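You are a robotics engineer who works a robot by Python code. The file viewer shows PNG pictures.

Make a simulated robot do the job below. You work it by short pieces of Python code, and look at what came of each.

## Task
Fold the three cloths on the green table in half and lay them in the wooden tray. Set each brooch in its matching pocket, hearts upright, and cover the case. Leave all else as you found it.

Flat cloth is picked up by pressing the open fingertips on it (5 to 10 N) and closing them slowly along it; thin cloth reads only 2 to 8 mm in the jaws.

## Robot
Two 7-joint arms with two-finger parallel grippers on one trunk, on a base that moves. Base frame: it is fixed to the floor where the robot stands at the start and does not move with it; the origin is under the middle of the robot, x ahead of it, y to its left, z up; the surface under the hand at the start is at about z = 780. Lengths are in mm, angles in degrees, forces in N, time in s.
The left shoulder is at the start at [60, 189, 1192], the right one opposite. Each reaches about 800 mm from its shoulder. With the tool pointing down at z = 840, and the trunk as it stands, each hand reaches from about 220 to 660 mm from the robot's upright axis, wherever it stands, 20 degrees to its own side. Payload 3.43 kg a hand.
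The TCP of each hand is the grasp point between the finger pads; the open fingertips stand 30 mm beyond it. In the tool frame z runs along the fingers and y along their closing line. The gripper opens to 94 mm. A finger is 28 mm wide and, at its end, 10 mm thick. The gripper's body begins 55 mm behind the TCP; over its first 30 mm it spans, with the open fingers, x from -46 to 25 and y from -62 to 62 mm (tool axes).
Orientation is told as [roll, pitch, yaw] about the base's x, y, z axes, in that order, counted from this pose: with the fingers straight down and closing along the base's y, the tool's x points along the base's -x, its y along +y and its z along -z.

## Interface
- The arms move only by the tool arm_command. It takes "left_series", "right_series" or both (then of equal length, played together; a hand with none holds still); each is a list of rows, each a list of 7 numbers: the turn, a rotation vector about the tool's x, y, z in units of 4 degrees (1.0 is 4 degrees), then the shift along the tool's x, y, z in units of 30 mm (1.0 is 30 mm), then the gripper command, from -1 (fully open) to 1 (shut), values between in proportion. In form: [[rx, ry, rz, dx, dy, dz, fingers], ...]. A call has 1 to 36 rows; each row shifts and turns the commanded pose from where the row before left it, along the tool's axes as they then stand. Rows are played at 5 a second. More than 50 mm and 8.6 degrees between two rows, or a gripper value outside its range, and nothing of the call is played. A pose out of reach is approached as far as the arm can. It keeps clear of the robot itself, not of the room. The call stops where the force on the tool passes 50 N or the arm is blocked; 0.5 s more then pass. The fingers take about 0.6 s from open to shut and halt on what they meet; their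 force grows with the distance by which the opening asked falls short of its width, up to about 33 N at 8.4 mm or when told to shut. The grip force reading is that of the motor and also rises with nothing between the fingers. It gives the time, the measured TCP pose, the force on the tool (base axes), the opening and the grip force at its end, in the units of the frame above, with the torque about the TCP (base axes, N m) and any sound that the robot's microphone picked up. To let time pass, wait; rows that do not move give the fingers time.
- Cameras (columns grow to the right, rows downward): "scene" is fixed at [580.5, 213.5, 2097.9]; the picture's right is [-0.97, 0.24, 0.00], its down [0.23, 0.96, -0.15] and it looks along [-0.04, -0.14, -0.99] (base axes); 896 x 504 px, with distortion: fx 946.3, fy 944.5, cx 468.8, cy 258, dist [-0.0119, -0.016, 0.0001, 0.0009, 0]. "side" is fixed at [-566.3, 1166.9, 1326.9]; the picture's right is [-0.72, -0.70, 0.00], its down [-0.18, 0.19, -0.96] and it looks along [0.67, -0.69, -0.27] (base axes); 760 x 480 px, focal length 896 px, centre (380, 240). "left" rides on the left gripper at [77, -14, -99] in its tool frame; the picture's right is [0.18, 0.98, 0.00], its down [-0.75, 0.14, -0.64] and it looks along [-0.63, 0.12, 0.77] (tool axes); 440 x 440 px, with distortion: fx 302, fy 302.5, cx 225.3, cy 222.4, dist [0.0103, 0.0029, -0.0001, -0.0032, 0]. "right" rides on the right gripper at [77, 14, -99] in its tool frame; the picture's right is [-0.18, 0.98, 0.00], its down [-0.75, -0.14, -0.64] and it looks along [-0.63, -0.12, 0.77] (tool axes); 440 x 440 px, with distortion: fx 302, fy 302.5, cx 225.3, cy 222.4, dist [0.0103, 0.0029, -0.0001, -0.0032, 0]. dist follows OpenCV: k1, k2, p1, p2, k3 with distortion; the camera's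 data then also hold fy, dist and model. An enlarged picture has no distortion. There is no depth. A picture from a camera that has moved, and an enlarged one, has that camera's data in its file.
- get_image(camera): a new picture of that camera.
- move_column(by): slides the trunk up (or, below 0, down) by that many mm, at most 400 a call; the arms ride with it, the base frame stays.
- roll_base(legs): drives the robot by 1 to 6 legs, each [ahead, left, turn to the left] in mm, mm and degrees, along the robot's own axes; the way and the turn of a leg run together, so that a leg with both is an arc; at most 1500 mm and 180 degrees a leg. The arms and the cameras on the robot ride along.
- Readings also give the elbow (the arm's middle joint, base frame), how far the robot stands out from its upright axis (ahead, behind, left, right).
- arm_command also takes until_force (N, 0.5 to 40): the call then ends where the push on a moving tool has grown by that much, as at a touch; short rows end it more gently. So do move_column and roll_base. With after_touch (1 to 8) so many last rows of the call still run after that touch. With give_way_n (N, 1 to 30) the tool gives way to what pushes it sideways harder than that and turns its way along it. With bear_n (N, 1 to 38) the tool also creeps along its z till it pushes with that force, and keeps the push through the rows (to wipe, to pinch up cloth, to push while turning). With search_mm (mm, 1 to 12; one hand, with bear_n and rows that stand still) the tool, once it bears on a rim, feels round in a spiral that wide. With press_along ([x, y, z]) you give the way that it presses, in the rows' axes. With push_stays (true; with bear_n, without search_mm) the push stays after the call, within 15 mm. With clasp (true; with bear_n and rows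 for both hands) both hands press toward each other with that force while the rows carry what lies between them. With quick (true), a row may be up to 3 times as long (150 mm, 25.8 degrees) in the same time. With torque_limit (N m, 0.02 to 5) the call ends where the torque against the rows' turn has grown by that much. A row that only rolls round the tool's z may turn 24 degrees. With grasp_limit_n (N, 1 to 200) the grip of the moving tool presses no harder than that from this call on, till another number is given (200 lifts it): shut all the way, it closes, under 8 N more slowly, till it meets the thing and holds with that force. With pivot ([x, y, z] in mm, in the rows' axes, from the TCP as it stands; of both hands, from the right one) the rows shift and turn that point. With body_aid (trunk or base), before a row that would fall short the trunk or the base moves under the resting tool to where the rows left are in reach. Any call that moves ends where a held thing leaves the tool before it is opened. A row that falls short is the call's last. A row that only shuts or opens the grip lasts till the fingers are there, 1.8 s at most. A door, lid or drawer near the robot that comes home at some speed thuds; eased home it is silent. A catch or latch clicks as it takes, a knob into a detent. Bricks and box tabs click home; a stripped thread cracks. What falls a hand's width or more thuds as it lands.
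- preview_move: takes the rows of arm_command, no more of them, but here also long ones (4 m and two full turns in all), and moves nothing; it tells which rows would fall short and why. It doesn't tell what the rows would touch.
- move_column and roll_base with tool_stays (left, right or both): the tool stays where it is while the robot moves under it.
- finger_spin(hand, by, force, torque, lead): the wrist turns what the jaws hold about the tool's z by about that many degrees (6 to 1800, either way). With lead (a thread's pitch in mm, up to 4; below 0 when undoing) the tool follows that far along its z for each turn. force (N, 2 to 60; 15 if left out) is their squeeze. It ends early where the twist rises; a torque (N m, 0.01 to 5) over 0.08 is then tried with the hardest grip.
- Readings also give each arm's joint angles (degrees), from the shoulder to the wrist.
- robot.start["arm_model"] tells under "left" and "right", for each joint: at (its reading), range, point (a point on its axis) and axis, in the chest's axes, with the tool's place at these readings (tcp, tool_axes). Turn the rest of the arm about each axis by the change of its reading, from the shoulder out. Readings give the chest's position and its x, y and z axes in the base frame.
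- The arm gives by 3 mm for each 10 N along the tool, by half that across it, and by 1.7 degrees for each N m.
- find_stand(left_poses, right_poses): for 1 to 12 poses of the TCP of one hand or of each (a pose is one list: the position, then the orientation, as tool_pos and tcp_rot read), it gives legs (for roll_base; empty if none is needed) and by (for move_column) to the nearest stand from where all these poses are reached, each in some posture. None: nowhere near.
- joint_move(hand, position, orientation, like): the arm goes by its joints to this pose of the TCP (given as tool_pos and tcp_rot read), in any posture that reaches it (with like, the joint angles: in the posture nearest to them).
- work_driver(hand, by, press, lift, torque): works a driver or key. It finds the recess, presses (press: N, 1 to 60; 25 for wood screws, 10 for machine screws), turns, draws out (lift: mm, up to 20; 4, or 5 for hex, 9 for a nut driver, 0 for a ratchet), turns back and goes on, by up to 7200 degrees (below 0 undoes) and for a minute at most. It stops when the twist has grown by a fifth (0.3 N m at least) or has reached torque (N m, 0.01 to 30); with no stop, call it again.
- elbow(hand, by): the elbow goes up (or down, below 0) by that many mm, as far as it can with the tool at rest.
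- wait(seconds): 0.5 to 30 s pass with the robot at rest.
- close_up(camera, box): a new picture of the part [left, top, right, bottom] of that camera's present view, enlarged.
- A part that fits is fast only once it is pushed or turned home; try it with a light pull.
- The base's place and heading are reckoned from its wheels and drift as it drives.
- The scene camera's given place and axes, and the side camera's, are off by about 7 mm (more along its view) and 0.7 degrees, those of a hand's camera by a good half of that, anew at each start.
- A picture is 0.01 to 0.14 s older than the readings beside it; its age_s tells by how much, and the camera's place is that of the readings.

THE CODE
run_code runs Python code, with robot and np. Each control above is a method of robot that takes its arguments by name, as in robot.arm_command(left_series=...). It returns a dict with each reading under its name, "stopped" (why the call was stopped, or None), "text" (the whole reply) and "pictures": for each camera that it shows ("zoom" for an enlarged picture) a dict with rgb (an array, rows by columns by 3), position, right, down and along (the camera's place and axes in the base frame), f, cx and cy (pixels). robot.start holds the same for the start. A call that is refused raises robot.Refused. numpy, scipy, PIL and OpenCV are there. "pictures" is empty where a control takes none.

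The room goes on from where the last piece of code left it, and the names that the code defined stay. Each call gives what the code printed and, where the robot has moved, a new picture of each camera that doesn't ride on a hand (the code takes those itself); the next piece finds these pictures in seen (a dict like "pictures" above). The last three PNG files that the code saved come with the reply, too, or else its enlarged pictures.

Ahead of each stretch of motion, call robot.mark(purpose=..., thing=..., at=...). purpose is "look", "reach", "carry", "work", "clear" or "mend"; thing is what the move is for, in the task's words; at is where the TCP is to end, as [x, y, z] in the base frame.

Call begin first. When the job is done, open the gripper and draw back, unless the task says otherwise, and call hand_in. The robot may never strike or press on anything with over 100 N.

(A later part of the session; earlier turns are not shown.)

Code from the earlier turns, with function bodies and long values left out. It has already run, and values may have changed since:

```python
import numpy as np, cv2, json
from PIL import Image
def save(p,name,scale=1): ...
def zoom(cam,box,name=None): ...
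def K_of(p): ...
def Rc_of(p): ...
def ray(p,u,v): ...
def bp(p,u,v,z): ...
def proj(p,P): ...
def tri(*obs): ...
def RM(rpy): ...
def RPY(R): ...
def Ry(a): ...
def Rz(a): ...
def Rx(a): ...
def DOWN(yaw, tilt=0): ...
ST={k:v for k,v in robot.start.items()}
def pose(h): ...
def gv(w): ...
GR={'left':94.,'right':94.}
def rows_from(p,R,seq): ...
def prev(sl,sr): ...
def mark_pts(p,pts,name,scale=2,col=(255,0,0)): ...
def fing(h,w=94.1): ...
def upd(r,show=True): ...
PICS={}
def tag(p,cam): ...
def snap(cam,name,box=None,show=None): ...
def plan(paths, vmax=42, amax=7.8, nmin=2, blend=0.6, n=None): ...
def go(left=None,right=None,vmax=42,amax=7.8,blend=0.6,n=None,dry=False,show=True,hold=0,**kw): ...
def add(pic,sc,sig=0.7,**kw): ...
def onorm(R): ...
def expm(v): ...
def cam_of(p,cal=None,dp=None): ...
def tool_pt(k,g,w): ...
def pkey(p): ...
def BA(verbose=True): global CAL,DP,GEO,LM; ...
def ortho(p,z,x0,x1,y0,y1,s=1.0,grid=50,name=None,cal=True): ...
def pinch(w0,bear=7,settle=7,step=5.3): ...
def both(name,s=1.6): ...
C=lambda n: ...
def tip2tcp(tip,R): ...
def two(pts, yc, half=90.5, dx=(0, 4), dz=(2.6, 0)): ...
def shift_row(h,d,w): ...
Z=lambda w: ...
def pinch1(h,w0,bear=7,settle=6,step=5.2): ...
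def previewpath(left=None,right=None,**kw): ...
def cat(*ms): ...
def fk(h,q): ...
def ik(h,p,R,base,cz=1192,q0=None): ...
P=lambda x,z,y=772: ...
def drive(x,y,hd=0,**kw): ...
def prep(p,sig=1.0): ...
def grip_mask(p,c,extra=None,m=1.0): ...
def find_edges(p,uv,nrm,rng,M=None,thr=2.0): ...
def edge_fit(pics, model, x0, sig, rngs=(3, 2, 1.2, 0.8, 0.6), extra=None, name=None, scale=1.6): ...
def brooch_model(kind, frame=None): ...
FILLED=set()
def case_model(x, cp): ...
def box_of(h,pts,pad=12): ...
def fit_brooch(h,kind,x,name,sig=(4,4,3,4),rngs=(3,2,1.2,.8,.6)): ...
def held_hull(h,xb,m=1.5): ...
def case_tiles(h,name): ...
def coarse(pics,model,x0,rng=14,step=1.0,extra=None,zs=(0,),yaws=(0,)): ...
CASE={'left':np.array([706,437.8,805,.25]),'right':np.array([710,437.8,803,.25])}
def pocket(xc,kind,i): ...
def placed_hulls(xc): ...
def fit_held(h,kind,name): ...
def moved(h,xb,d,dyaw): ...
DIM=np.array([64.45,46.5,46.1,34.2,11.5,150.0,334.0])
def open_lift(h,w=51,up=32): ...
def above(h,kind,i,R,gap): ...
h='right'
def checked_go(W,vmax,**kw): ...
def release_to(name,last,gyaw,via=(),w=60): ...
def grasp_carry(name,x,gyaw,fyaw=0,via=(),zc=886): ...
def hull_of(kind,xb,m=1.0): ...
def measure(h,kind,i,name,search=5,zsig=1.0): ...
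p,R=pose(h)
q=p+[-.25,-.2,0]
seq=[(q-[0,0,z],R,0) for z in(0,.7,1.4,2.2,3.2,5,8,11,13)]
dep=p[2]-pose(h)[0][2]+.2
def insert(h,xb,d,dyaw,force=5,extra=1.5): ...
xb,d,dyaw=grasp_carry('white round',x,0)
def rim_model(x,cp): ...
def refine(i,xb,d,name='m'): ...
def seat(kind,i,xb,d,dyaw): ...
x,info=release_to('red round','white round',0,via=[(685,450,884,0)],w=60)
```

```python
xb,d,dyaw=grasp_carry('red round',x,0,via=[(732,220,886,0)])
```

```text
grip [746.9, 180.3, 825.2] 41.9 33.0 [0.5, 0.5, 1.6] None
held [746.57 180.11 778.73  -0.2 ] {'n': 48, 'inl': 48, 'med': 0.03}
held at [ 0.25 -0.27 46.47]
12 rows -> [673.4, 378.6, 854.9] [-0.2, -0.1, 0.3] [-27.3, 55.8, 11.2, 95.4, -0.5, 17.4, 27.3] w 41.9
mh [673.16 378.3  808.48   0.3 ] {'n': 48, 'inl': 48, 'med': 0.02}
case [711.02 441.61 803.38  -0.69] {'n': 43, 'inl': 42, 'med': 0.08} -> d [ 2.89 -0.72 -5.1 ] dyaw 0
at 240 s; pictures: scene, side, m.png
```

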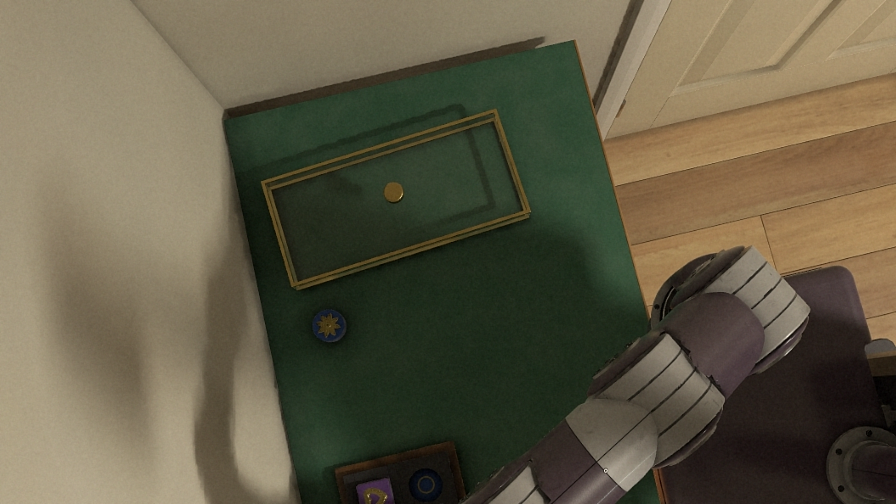

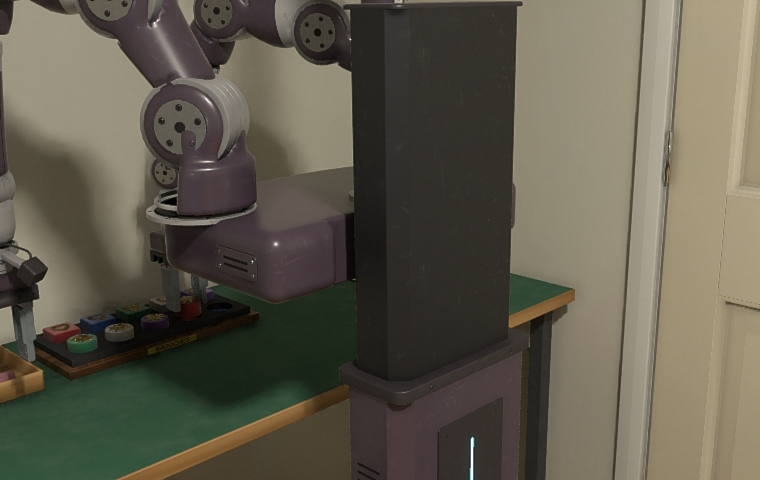

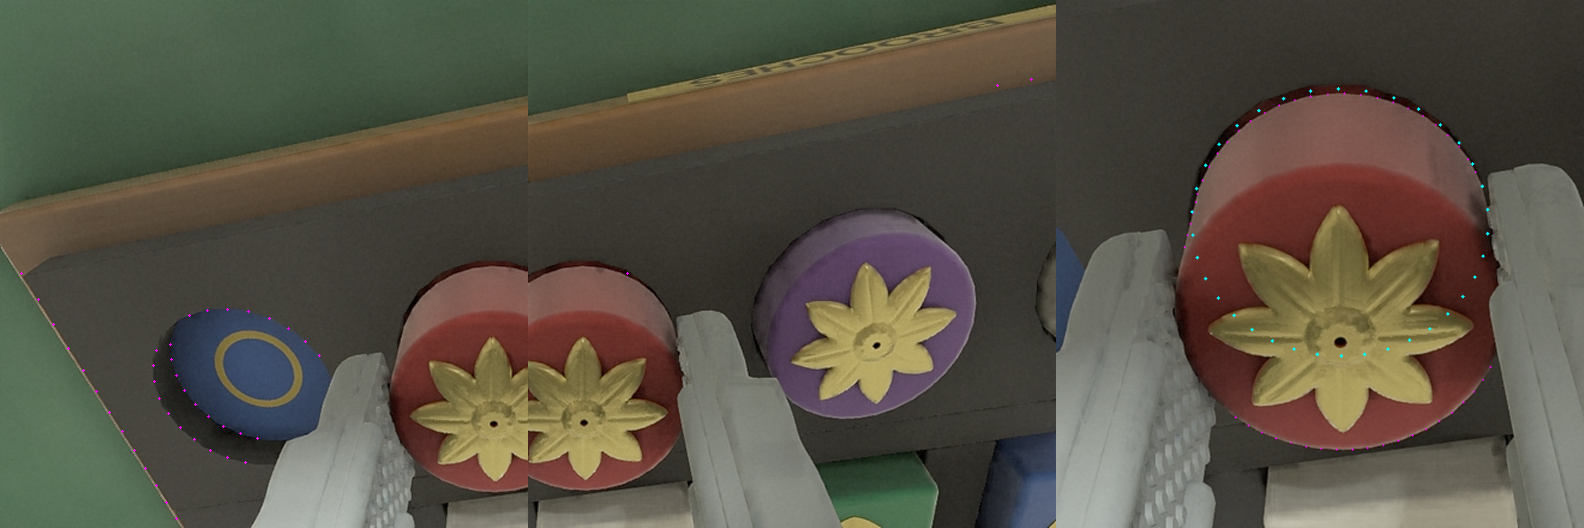

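```python
_ef=edge_fit
def measure(h,kind,i,name,search=5,zsig=1.0):
    xb,im=fit_held(h,kind,name+'h')
    T=case_tiles(h,name); x0=np.r_[CASE[h][:2],803.4,-.17,DIM,0,0]
    EX=lambda xc:[hull_of(kind,xb,.3)]+[hull_of(k,[*(pocket(xc,k,j)-[0,0,DIM[4]]),xc[3]],2.) for k,j in FILLED]
    x1=coarse(T,case_model,x0,rng=search,extra=EX(x0))
    xc,info=edge_fit(T,case_model,x1,[4,4,.4,0,0,0,0,0,0,0,0,0,0],rngs=(1.5,1,.8,.6),extra=EX(x1),scale=1.2)
    CASE[h]=xc[:4].copy(); t=pocket(xc,kind,i); d=t-xb[:3]
    print('case',xc[:4].round(2),{k:v for k,v in info.items() if k!='im'},'-> d',d.round(2))
    c=cam_of(PICS[name+'h']); th=np.radians(np.arange(0,360,10)); im=im.copy()
    for u,v in proj(c,t+DIM[2]/2*np.c_[np.cos(th),np.sin(th),0*th]): cv2.circle(im,(int(u*1.6),int(v*1.6)),2,(0,255,255),-1)
    Image.fromarray(np.hstack([info['im'],cv2.resize(im,(528,528))])).save('m.png')
    return xb,d,0
xb,d,dyaw=measure(h,'rd',1,'m',search=3)
seat('rd',1,xb,d,dyaw)
x,info=release_to('blue round','red round',0,via=[(690,320,884,0)],w=60)
```

```text
mh [673.16 378.3  808.48   0.3 ] {'n': 48, 'inl': 48, 'med': 0.02}
case [709.82 441.89 803.32  -0.17] {'n': 52, 'inl': 50, 'med': 0.09} -> d [ 2.26 -0.76 -5.16]
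rim [675.09 377.27 803.32  23.03] shift [-0.33 -0.27  0.  ] 17 20 0.06
mh [675.07 376.91 806.86   0.3 ] {'n': 48, 'inl': 48, 'med': 0.03}
case [709.99 441.53 802.82  -0.17] {'n': 60, 'inl': 58, 'med': 0.11} -> d [ 0.52  0.27 -4.03]
rim [675.3  377.13 802.82  23.07] shift [-0.3  -0.05  0.  ] 27 27 0.09
stopped in row 11 (right hand): the force on the tool changed by as much as was asked; the commanded pose now lies on the row's line, as far along as the tool got [675.2, 377.8, 839.4] [0.3, -0.3, 0.2] depth in pocket 9.9
12 rows -> [758.6, 68.2, 866.9] [0.3, 0.0, -0.1] [15.6, 61.0, 7.9, 81.4, 0.7, 29.7, -16.2] w 59.8
blue round [757.65  69.48 778.85   0.  ] offset [-0.8  8.5] {'n': 76, 'inl': 76, 'med': 0.04}
at 247 s; pictures: scene, side, o1.png, Rin.png, pk.png
```

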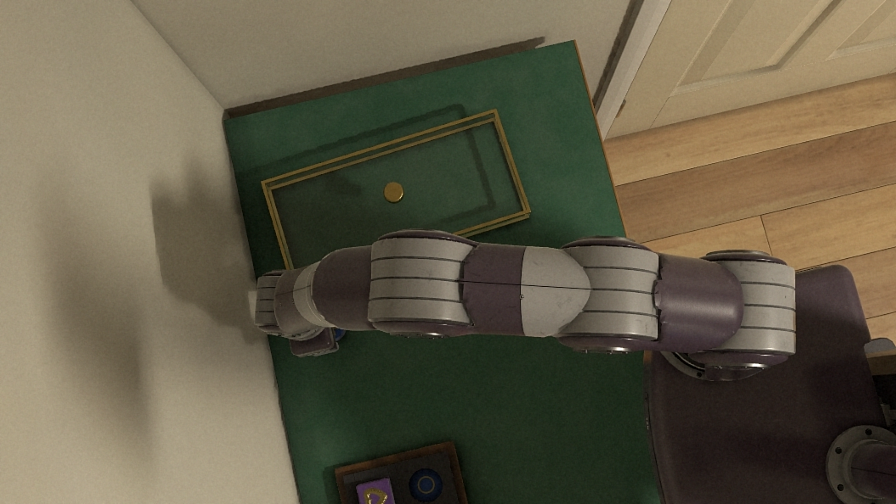

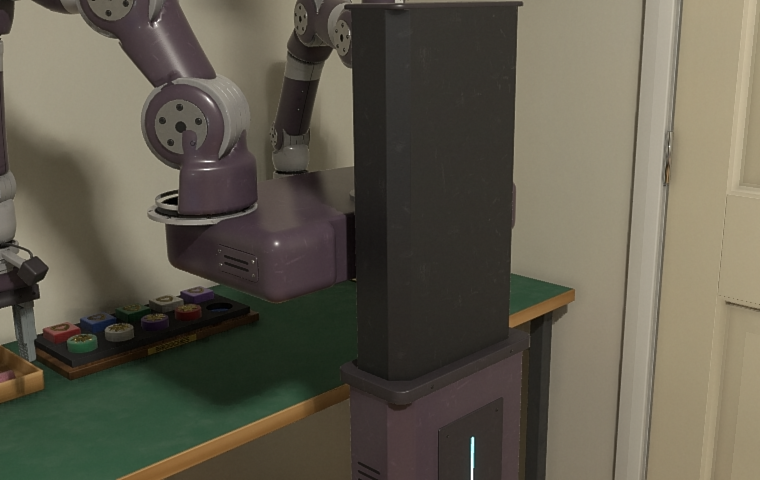

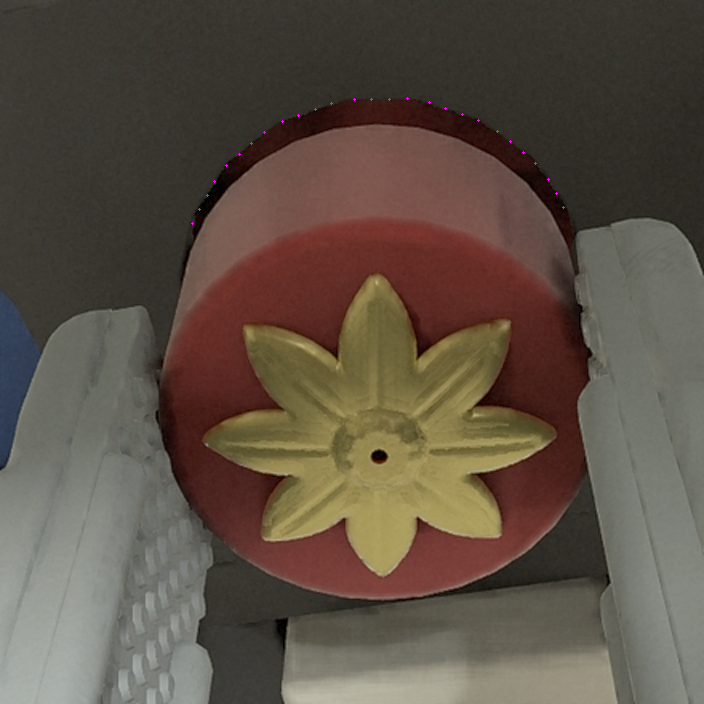

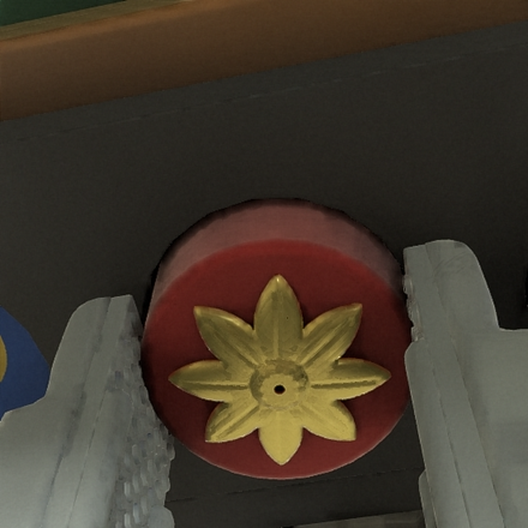

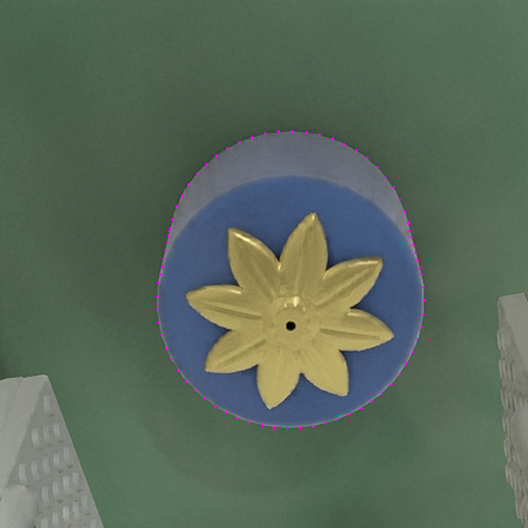

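```python
snap(h,'Rblue')
xb,d,dyaw=grasp_carry('blue round',x,0,via=[(738,130,884,0)])
d=refine(0,xb,d)
```

```text
grip [758.2, 70.6, 826.3] 41.9 32.9 [0.0, -0.5, 3.6] None
held [757.28  70.11 779.01  -0.1 ] {'n': 48, 'inl': 48, 'med': 0.03}
held at [ 1.09 -0.16 47.29]
13 rows -> [676.3, 312.2, 857.1] [0.1, 0.3, 0.2] [-18.0, 50.4, 18.1, 97.1, 0.9, 14.6, 16.7] w 41.9
mh [675.04 312.13 809.9    0.2 ] {'n': 48, 'inl': 48, 'med': 0.03}
case [712.86 441.42 803.4   -0.17] {'n': 32, 'inl': 30, 'med': 0.03} -> d [ 3.23  0.49 -6.5 ]
rim [678.27 312.63 803.4   23.05] shift [-0.  0.  0.] 0 0 None
at 253 s; pictures: scene, side, m.png, o1.png
```

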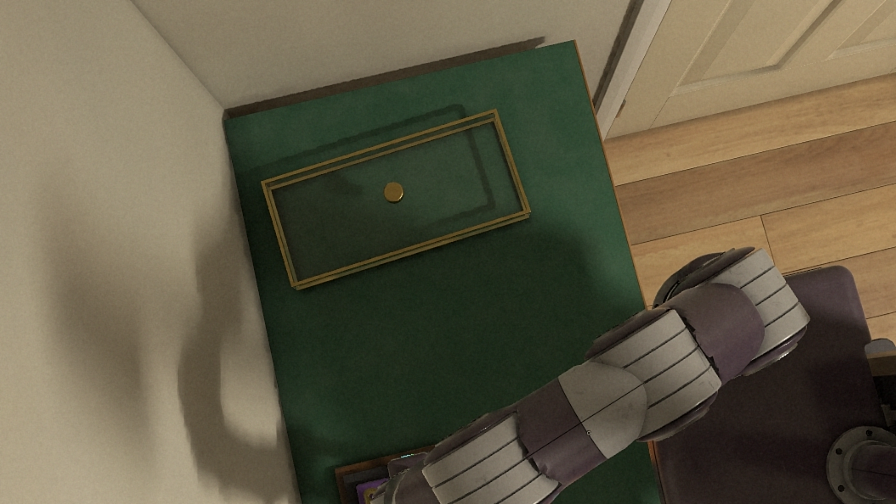

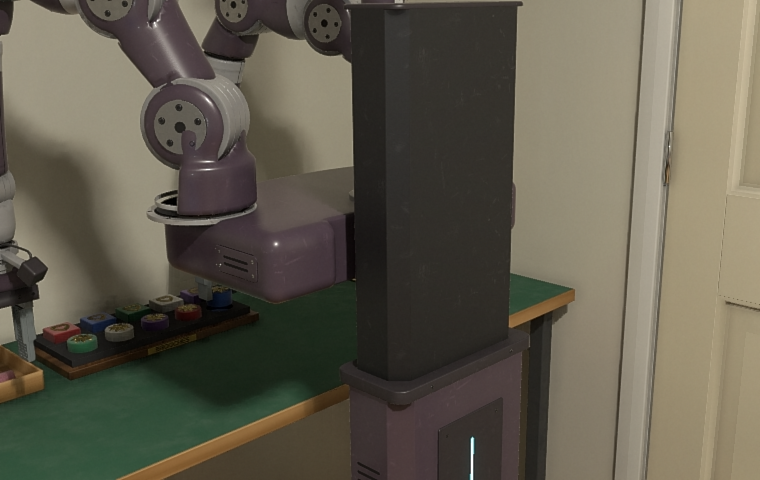

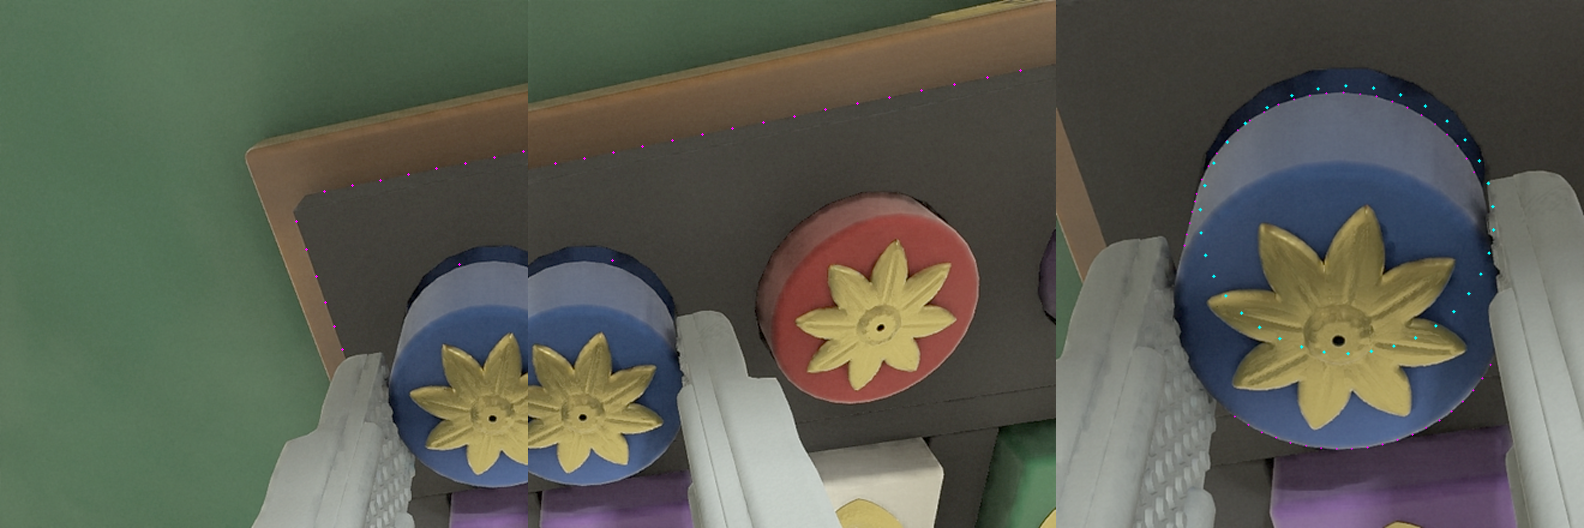

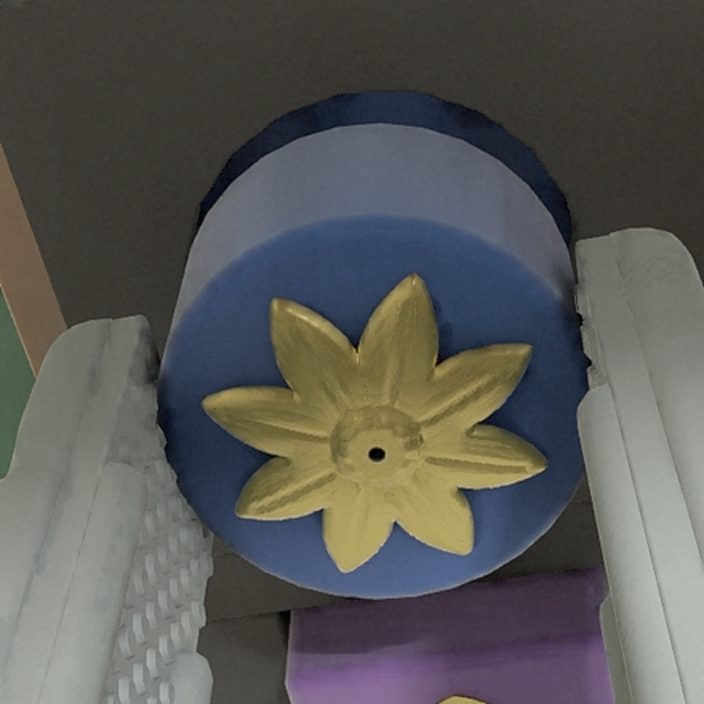

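```python
for k in('ma','mb'): PICS['right_'+k]=PICS[k]
d0=np.array([675.3,312.6,803.3])-xb[:3]
d=refine(0,xb,d0); print(d)
assert not np.allclose(d,d0) and np.hypot(d[0],d[1])<1.2
dep=insert(h,xb,d,0,force=5)
snap(h,'Rin',[130,60,310,240],show=1.2);
```

```text
rim [675.39 312.73 803.3   23.06] shift [0.09 0.13 0.  ] 28 28 0.05
[ 0.35  0.59 -6.6 ]
stopped in row 11 (right hand): the force on the tool changed by as much as was asked; the commanded pose now lies on the row's line, as far along as the tool got [676.6, 312.7, 839.7] [0.1, -0.2, 0.1] depth in pocket 10.8
at 256 s; pictures: scene, side, o1.png, Rin.png
```

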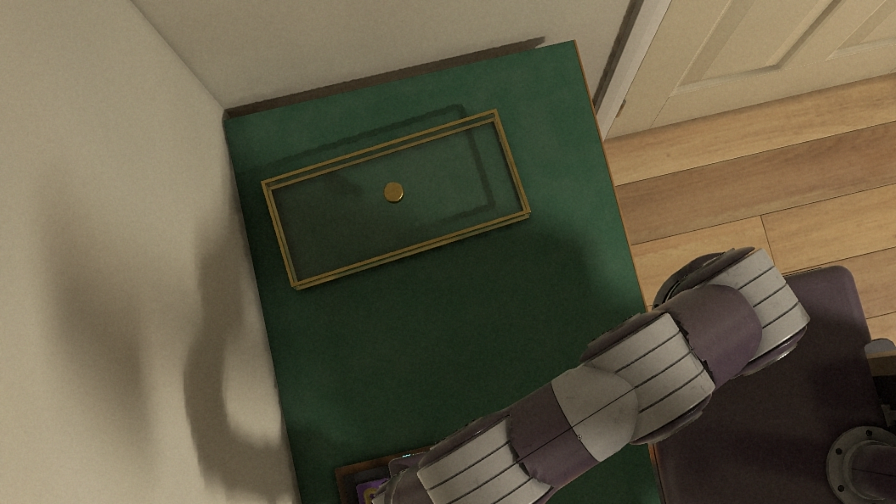

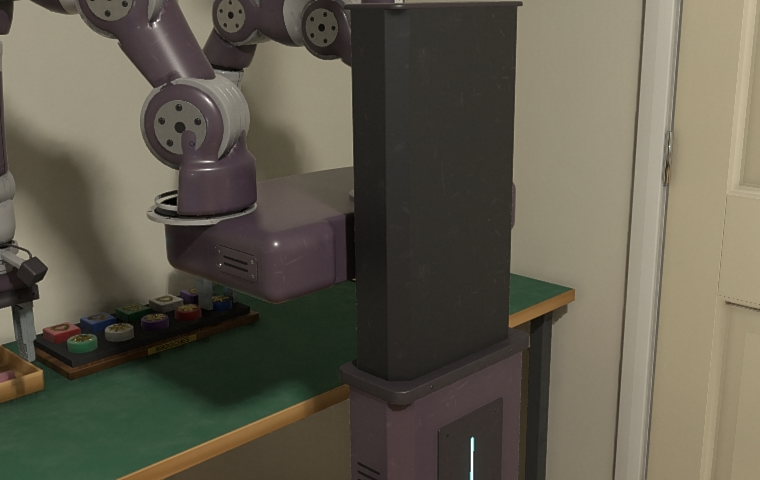

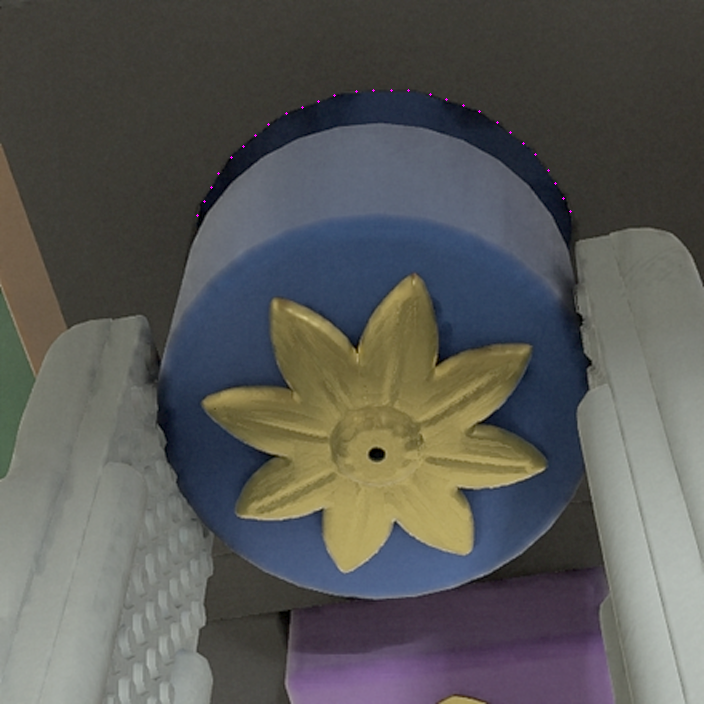

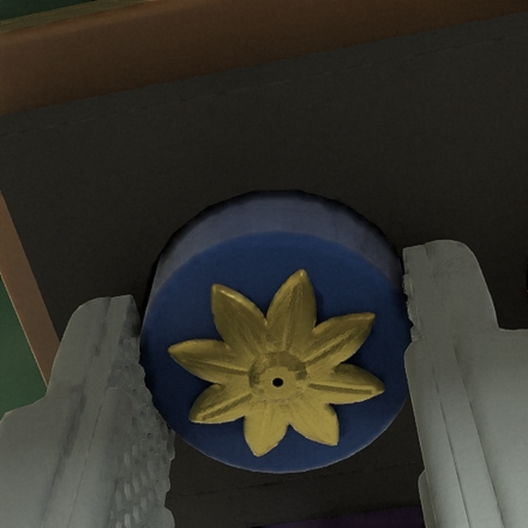

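```python
FILLED.add(('rd',0))
k1=snap('scene','k1',[255,95,405,200]); k2=snap('scene','k2',[440,100,590,230]); k3=snap('scene','k3',[250,200,400,300]); snap('scene','kall',[240,90,560,300])
save(np.hstack([PICS['R26a']['rgb'],PICS['R26b']['rgb']]),'o1.png',1.8)
save(PICS['SD26cov'],'o2.png',2)
save(k2,'o3.png',1.6)
```

```text
at 256 s; pictures: o1.png, o2.png, o3.png
```

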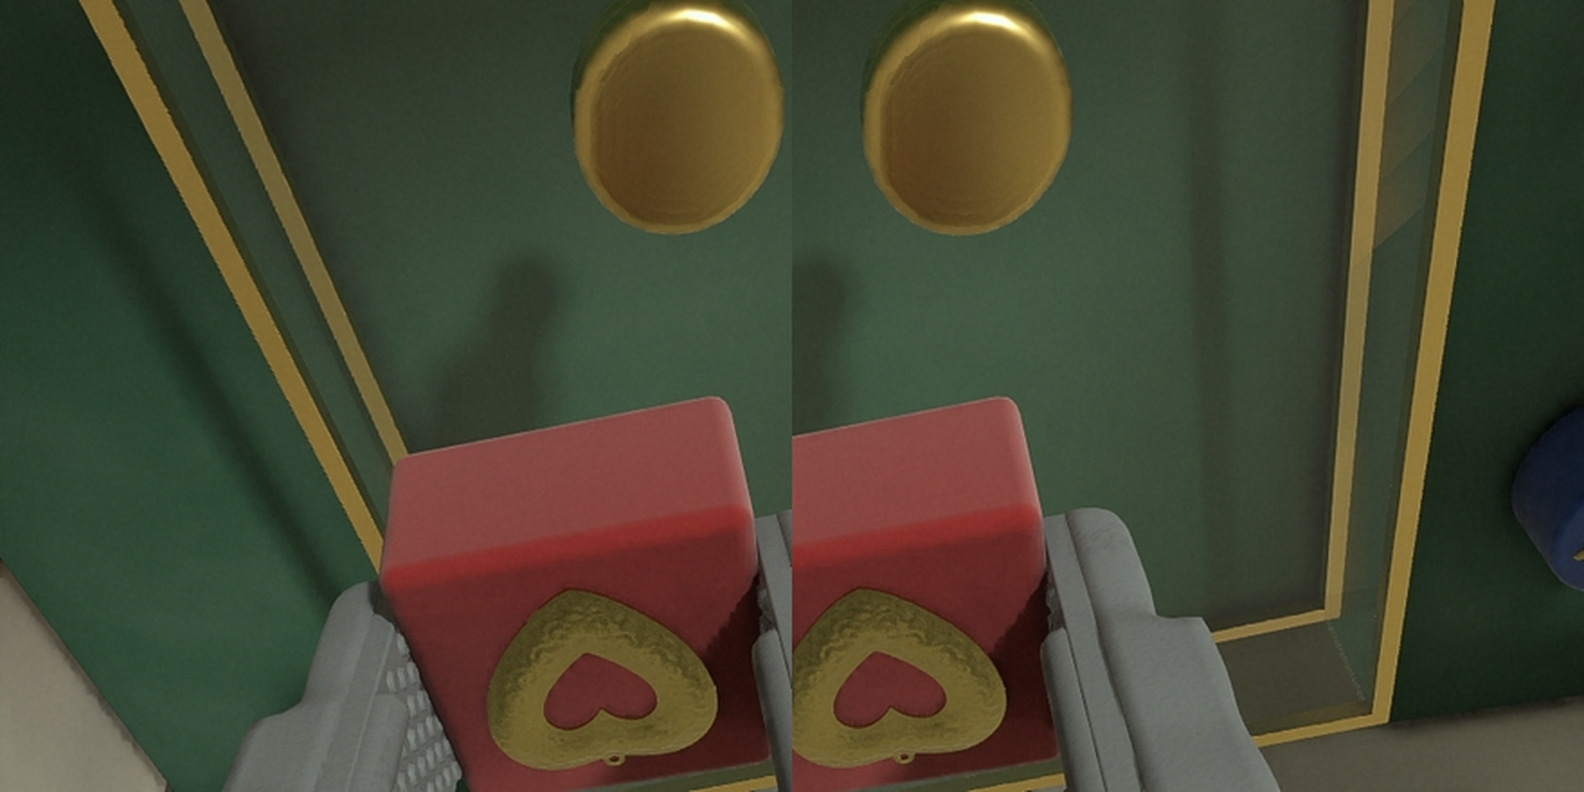

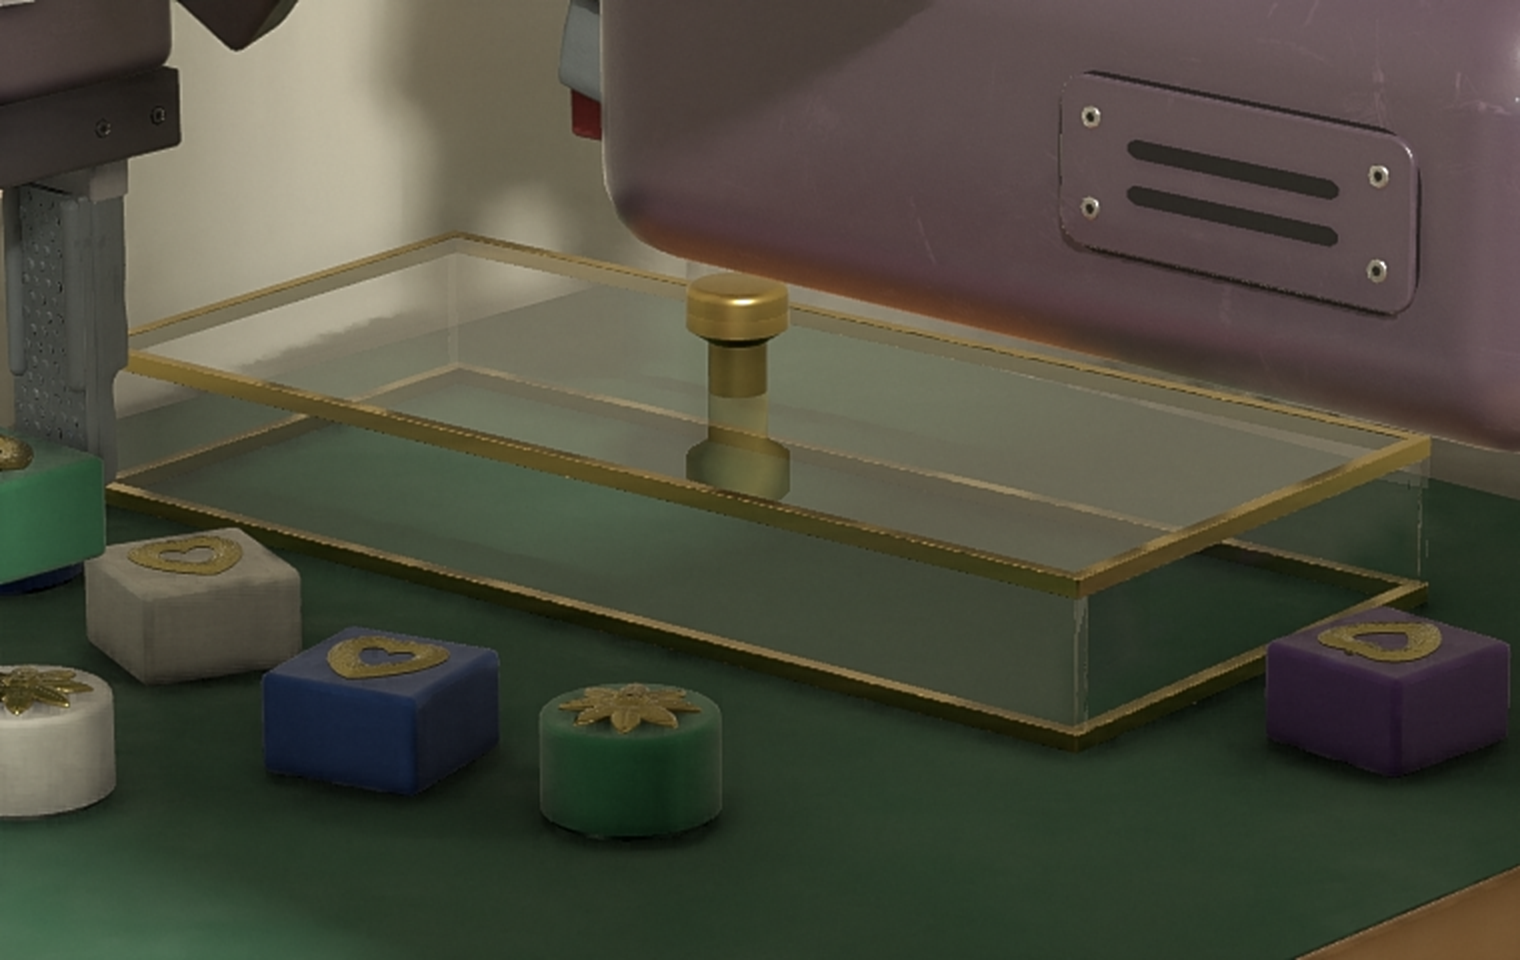

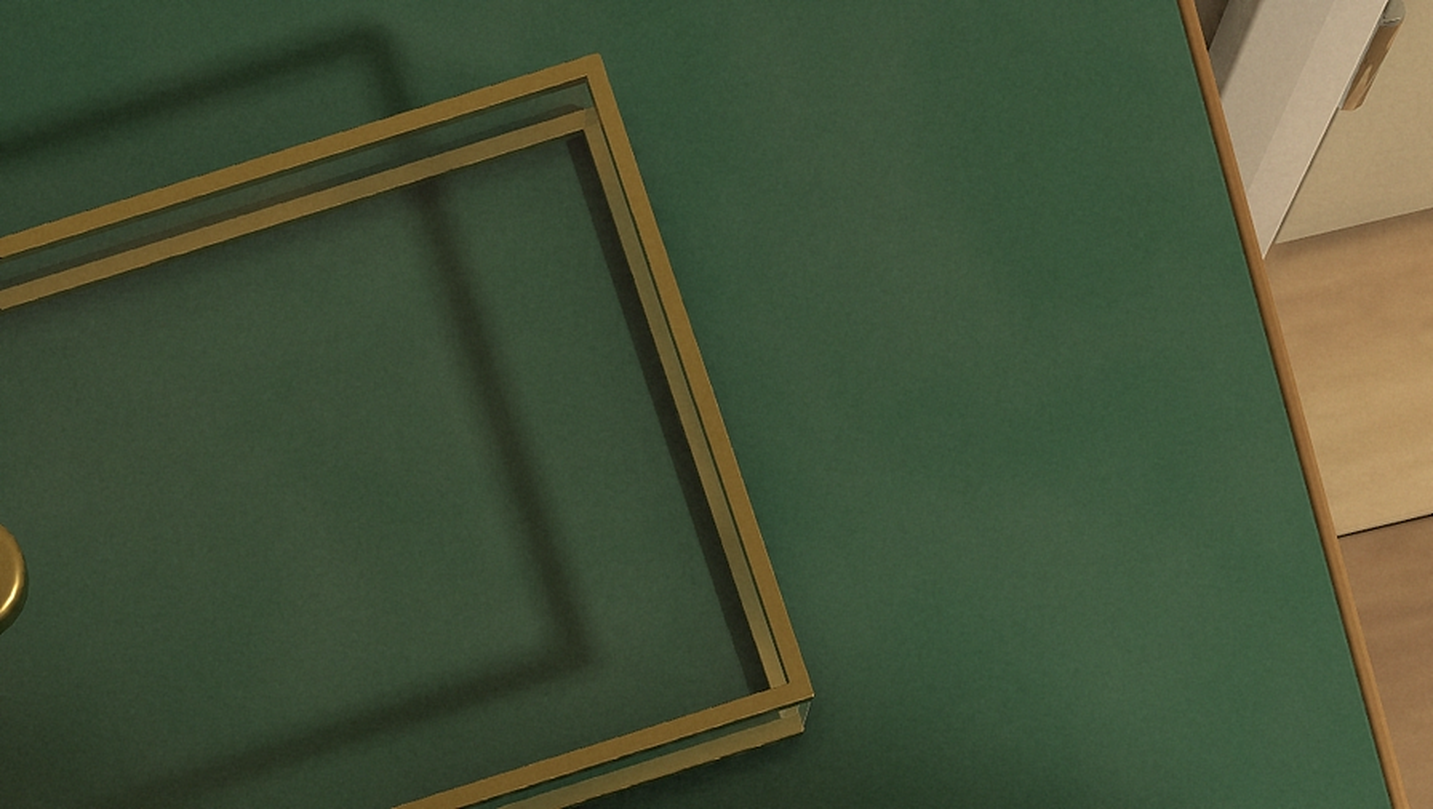

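```python
def cover_model(parts=(0,1,2,3)):
    def f(x,cp):
        # x=[cx,cy,z0,yaw(of short axis),L,W,H,strip,tx,ty]; long axis is local y
        R=Rz(x[3])@Rx(x[8])@Ry(x[9]); o=np.array(x[:3]); P=[];T=[]
        for k,(z,ins) in enumerate(((x[6],0),(x[6],x[7]),(3,0),(3,x[7]))):
            if k not in parts: continue
            for ax,a,b in((np.array([1.,0,0]),x[5],x[4]),(np.array([0,1.,0]),x[4],x[5]),(np.array([-1.,0,0]),x[5],x[4]),(np.array([0,-1.,0]),x[4],x[5])):
                t=np.cross([0,0,1],ax); n=60 if abs(ax[0]) else 40
                P.append(ax*(a/2-ins)+t*(b/2-8)*np.linspace(-1,1,n)[:,None]+[0,0,z]); T.append(np.tile(t,(n,1)))
        P=np.vstack(P); return o+P@R.T,np.vstack(T)@R.T,np.ones(len(P),bool)
    return f
c=C('kall'); print([bp(C('k2'),u/1.6,v/1.6,817).round(1) for u,v in((600,54),(814,695))])
x0=[622,-90,780,93.8,348,157,37,5,0,0]
x1=coarse([PICS['kall']],cover_model((0,1)),x0,rng=10,yaws=(-.5,0,.5)); print(x1)
x1,i=edge_fit([PICS['kall']],cover_model((0,1)),x1,[5,5,0,2,6,6,0,0,0,0],rngs=(2.4,2,1.5)); print(x1,i['inl'],i['n'])
xs,i=edge_fit([PICS['kall']],cover_model(),x1,[5,5,0,2,6,6,3,1,0,0],rngs=(1.5,1.2,1),name='o1.png'); print(xs,i['inl'],i['n'],i['med'])
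# knob and heights from the side picture
S=C('SD26cov')
def zat(u,v,xy):
    o,dd=ray(S,u/2,v/2); t=(np.array(xy)-o[:2])@dd[:2]/(dd[:2]@dd[:2]); return round((o+t*dd)[2],1)
cn=np.array(xs[:3])+Rz(xs[3])@[xs[5]/2,xs[4]/2,0]; print('corner',cn,zat(1080,751,cn[:2]),zat(1080,580,cn[:2]))
print('knob top/head bottom/foot',[zat(738,v,xs[:2]) for v in(286,332,390)],'dia',102/2/S['f']*np.linalg.norm(S['position']-xs[:3]))
a=ortho(PICS['left_mb'],803.4,610,700,560,640,8,grid=10); b=ortho(PICS['left_mb'],792,610,700,560,640,8,grid=10)
c_=ortho(PICS['right_ma'],803.4,610,700,240,320,8,grid=10); d_=ortho(PICS['right_ma'],792,610,700,240,320,8,grid=10)
g=lambda im:np.clip(255*(im/255.)**.7,0,255).astype(np.uint8)
Image.fromarray(g(np.hstack([a,c_]))).save('o2.png'); Image.fromarray(g(np.hstack([b,d_]))).save('o3.png')
```

```text
[array([ 460.3, -181.7,  817. ]), array([449. , -26.2, 817. ])]
[627.  -91.  780.   94.3 348.  157.   37.    5.    0.    0. ]
[627.24 -91.26 780.    94.23 346.96 157.3   37.     5.     0.     0.  ] 257 400
[626.98 -89.66 780.    94.24 344.8  155.97  43.71   4.42   0.     0.  ] 794 796 0.07
corner [449.29 -24.62 780.  ] 777.4 821.8
knob top/head bottom/foot [np.float64(851.1), np.float64(838.2), np.float64(821.9)] dia 27.80121683714157
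at 256 s; pictures: o1.png, o2.png, o3.png
```

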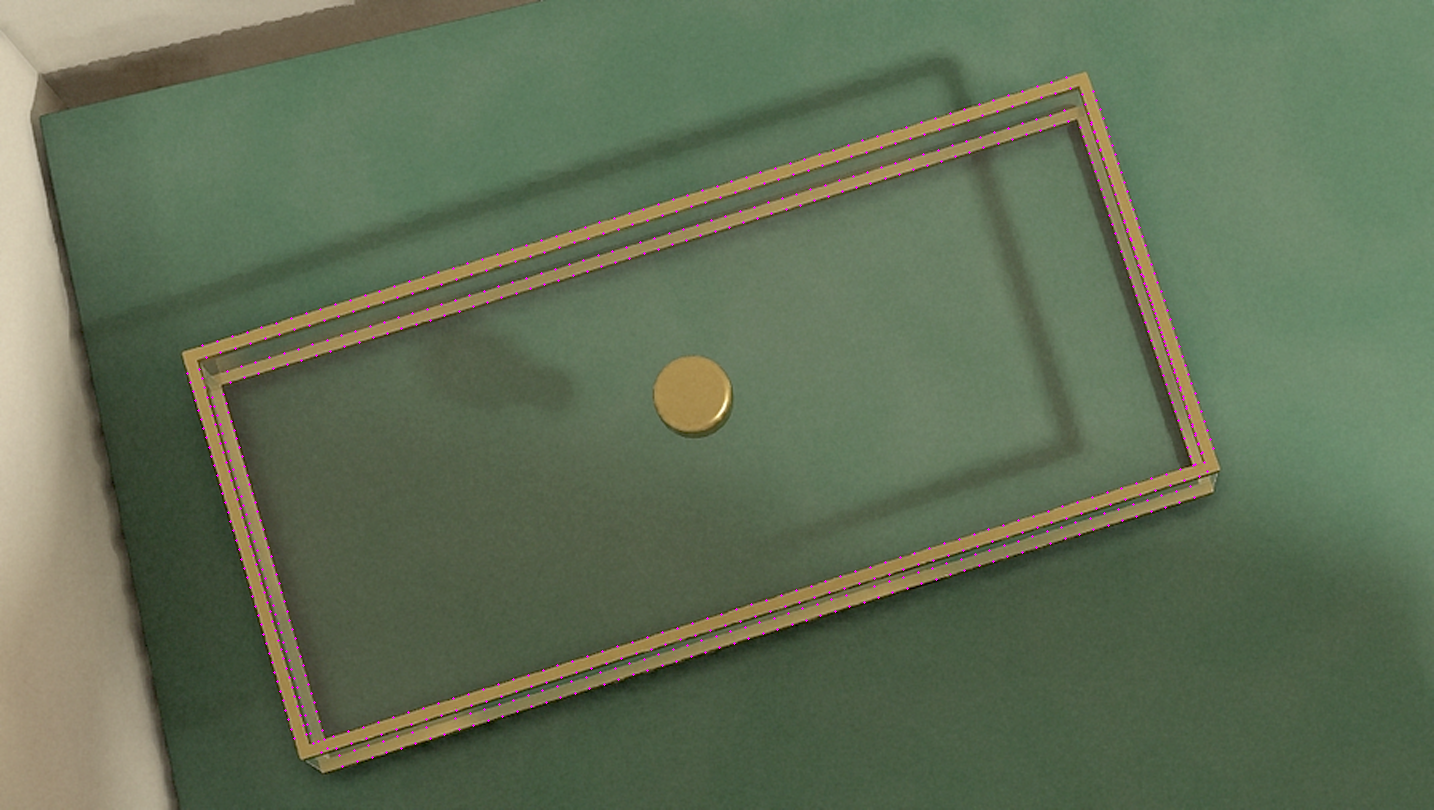

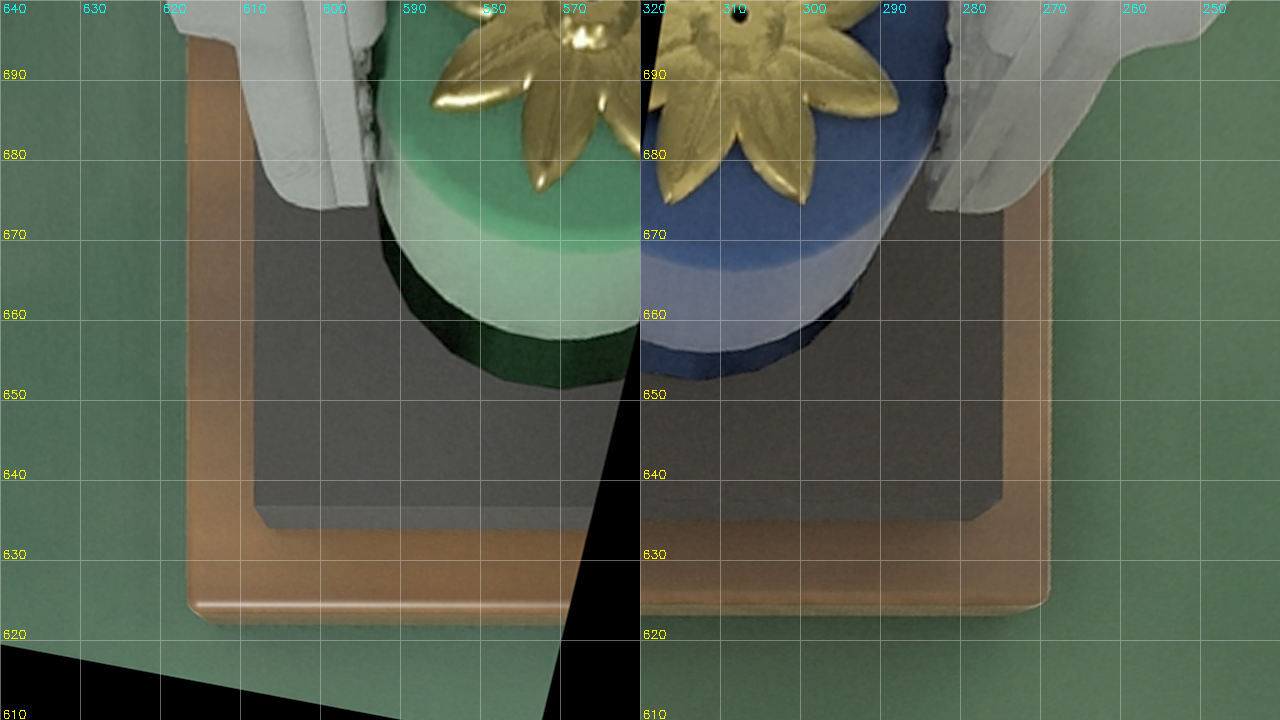

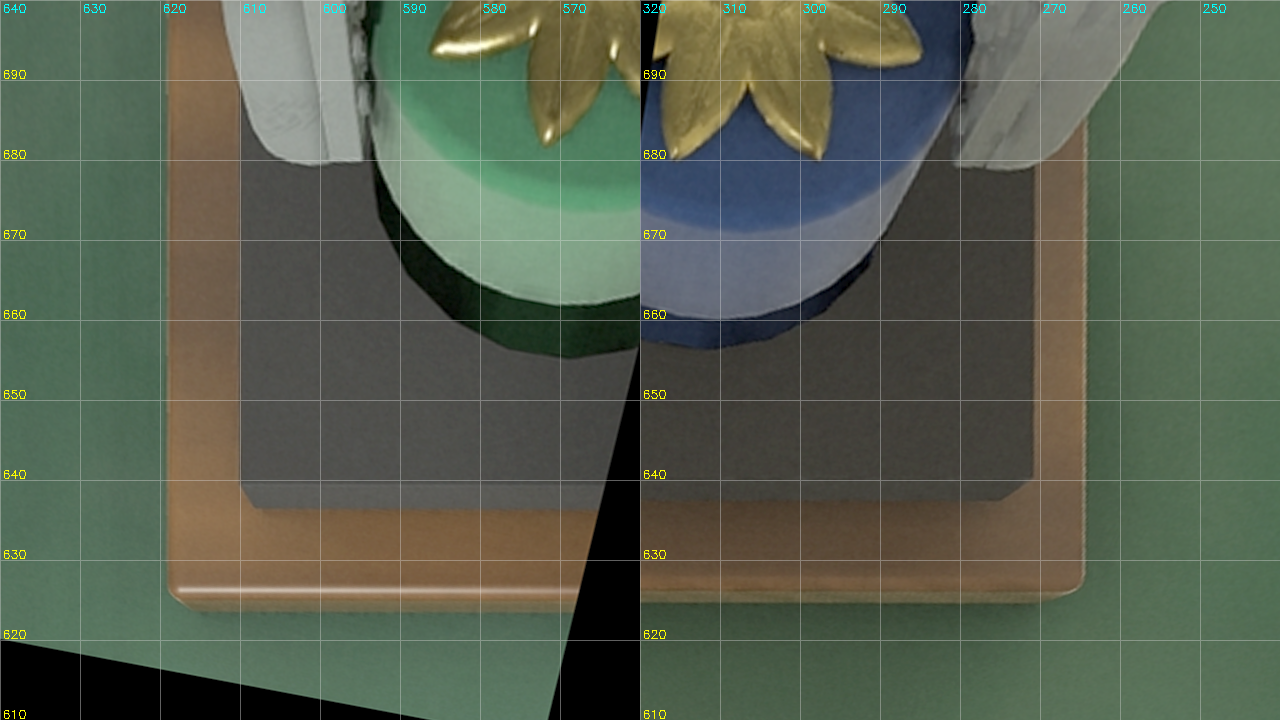

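```python
p,R0=pose(h)
robot.mark(purpose='clear',thing='blue round brooch',at=[676,313,880])
upd(robot.arm_command(right_series=[Z(52)]),False); GR[h]=52
robot.mark(purpose='reach',thing='cover',at=[626,-82,863])
checked_go([(p+[0,0,38],R0,52),([668,255,895],DOWN(-10),52),([626,-82,898],DOWN(-85.9),52)],[16,42,42])
snap(h,'Rk',show=1.8)
snap('side','SDall',[0,275,280,400],show=2)
snap('scene','SCcase',[325,420,475,504],show=1.3);
```

```text
15 rows -> [624.5, -82.4, 896.6] [0.1, 0.3, -86.1] [41.3, 47.6, 16.0, 92.3, 0.7, 24.1, 44.0] w 51.8
at 261 s; pictures: scene, side, Rk.png, SDall.png, SCcase.png
```

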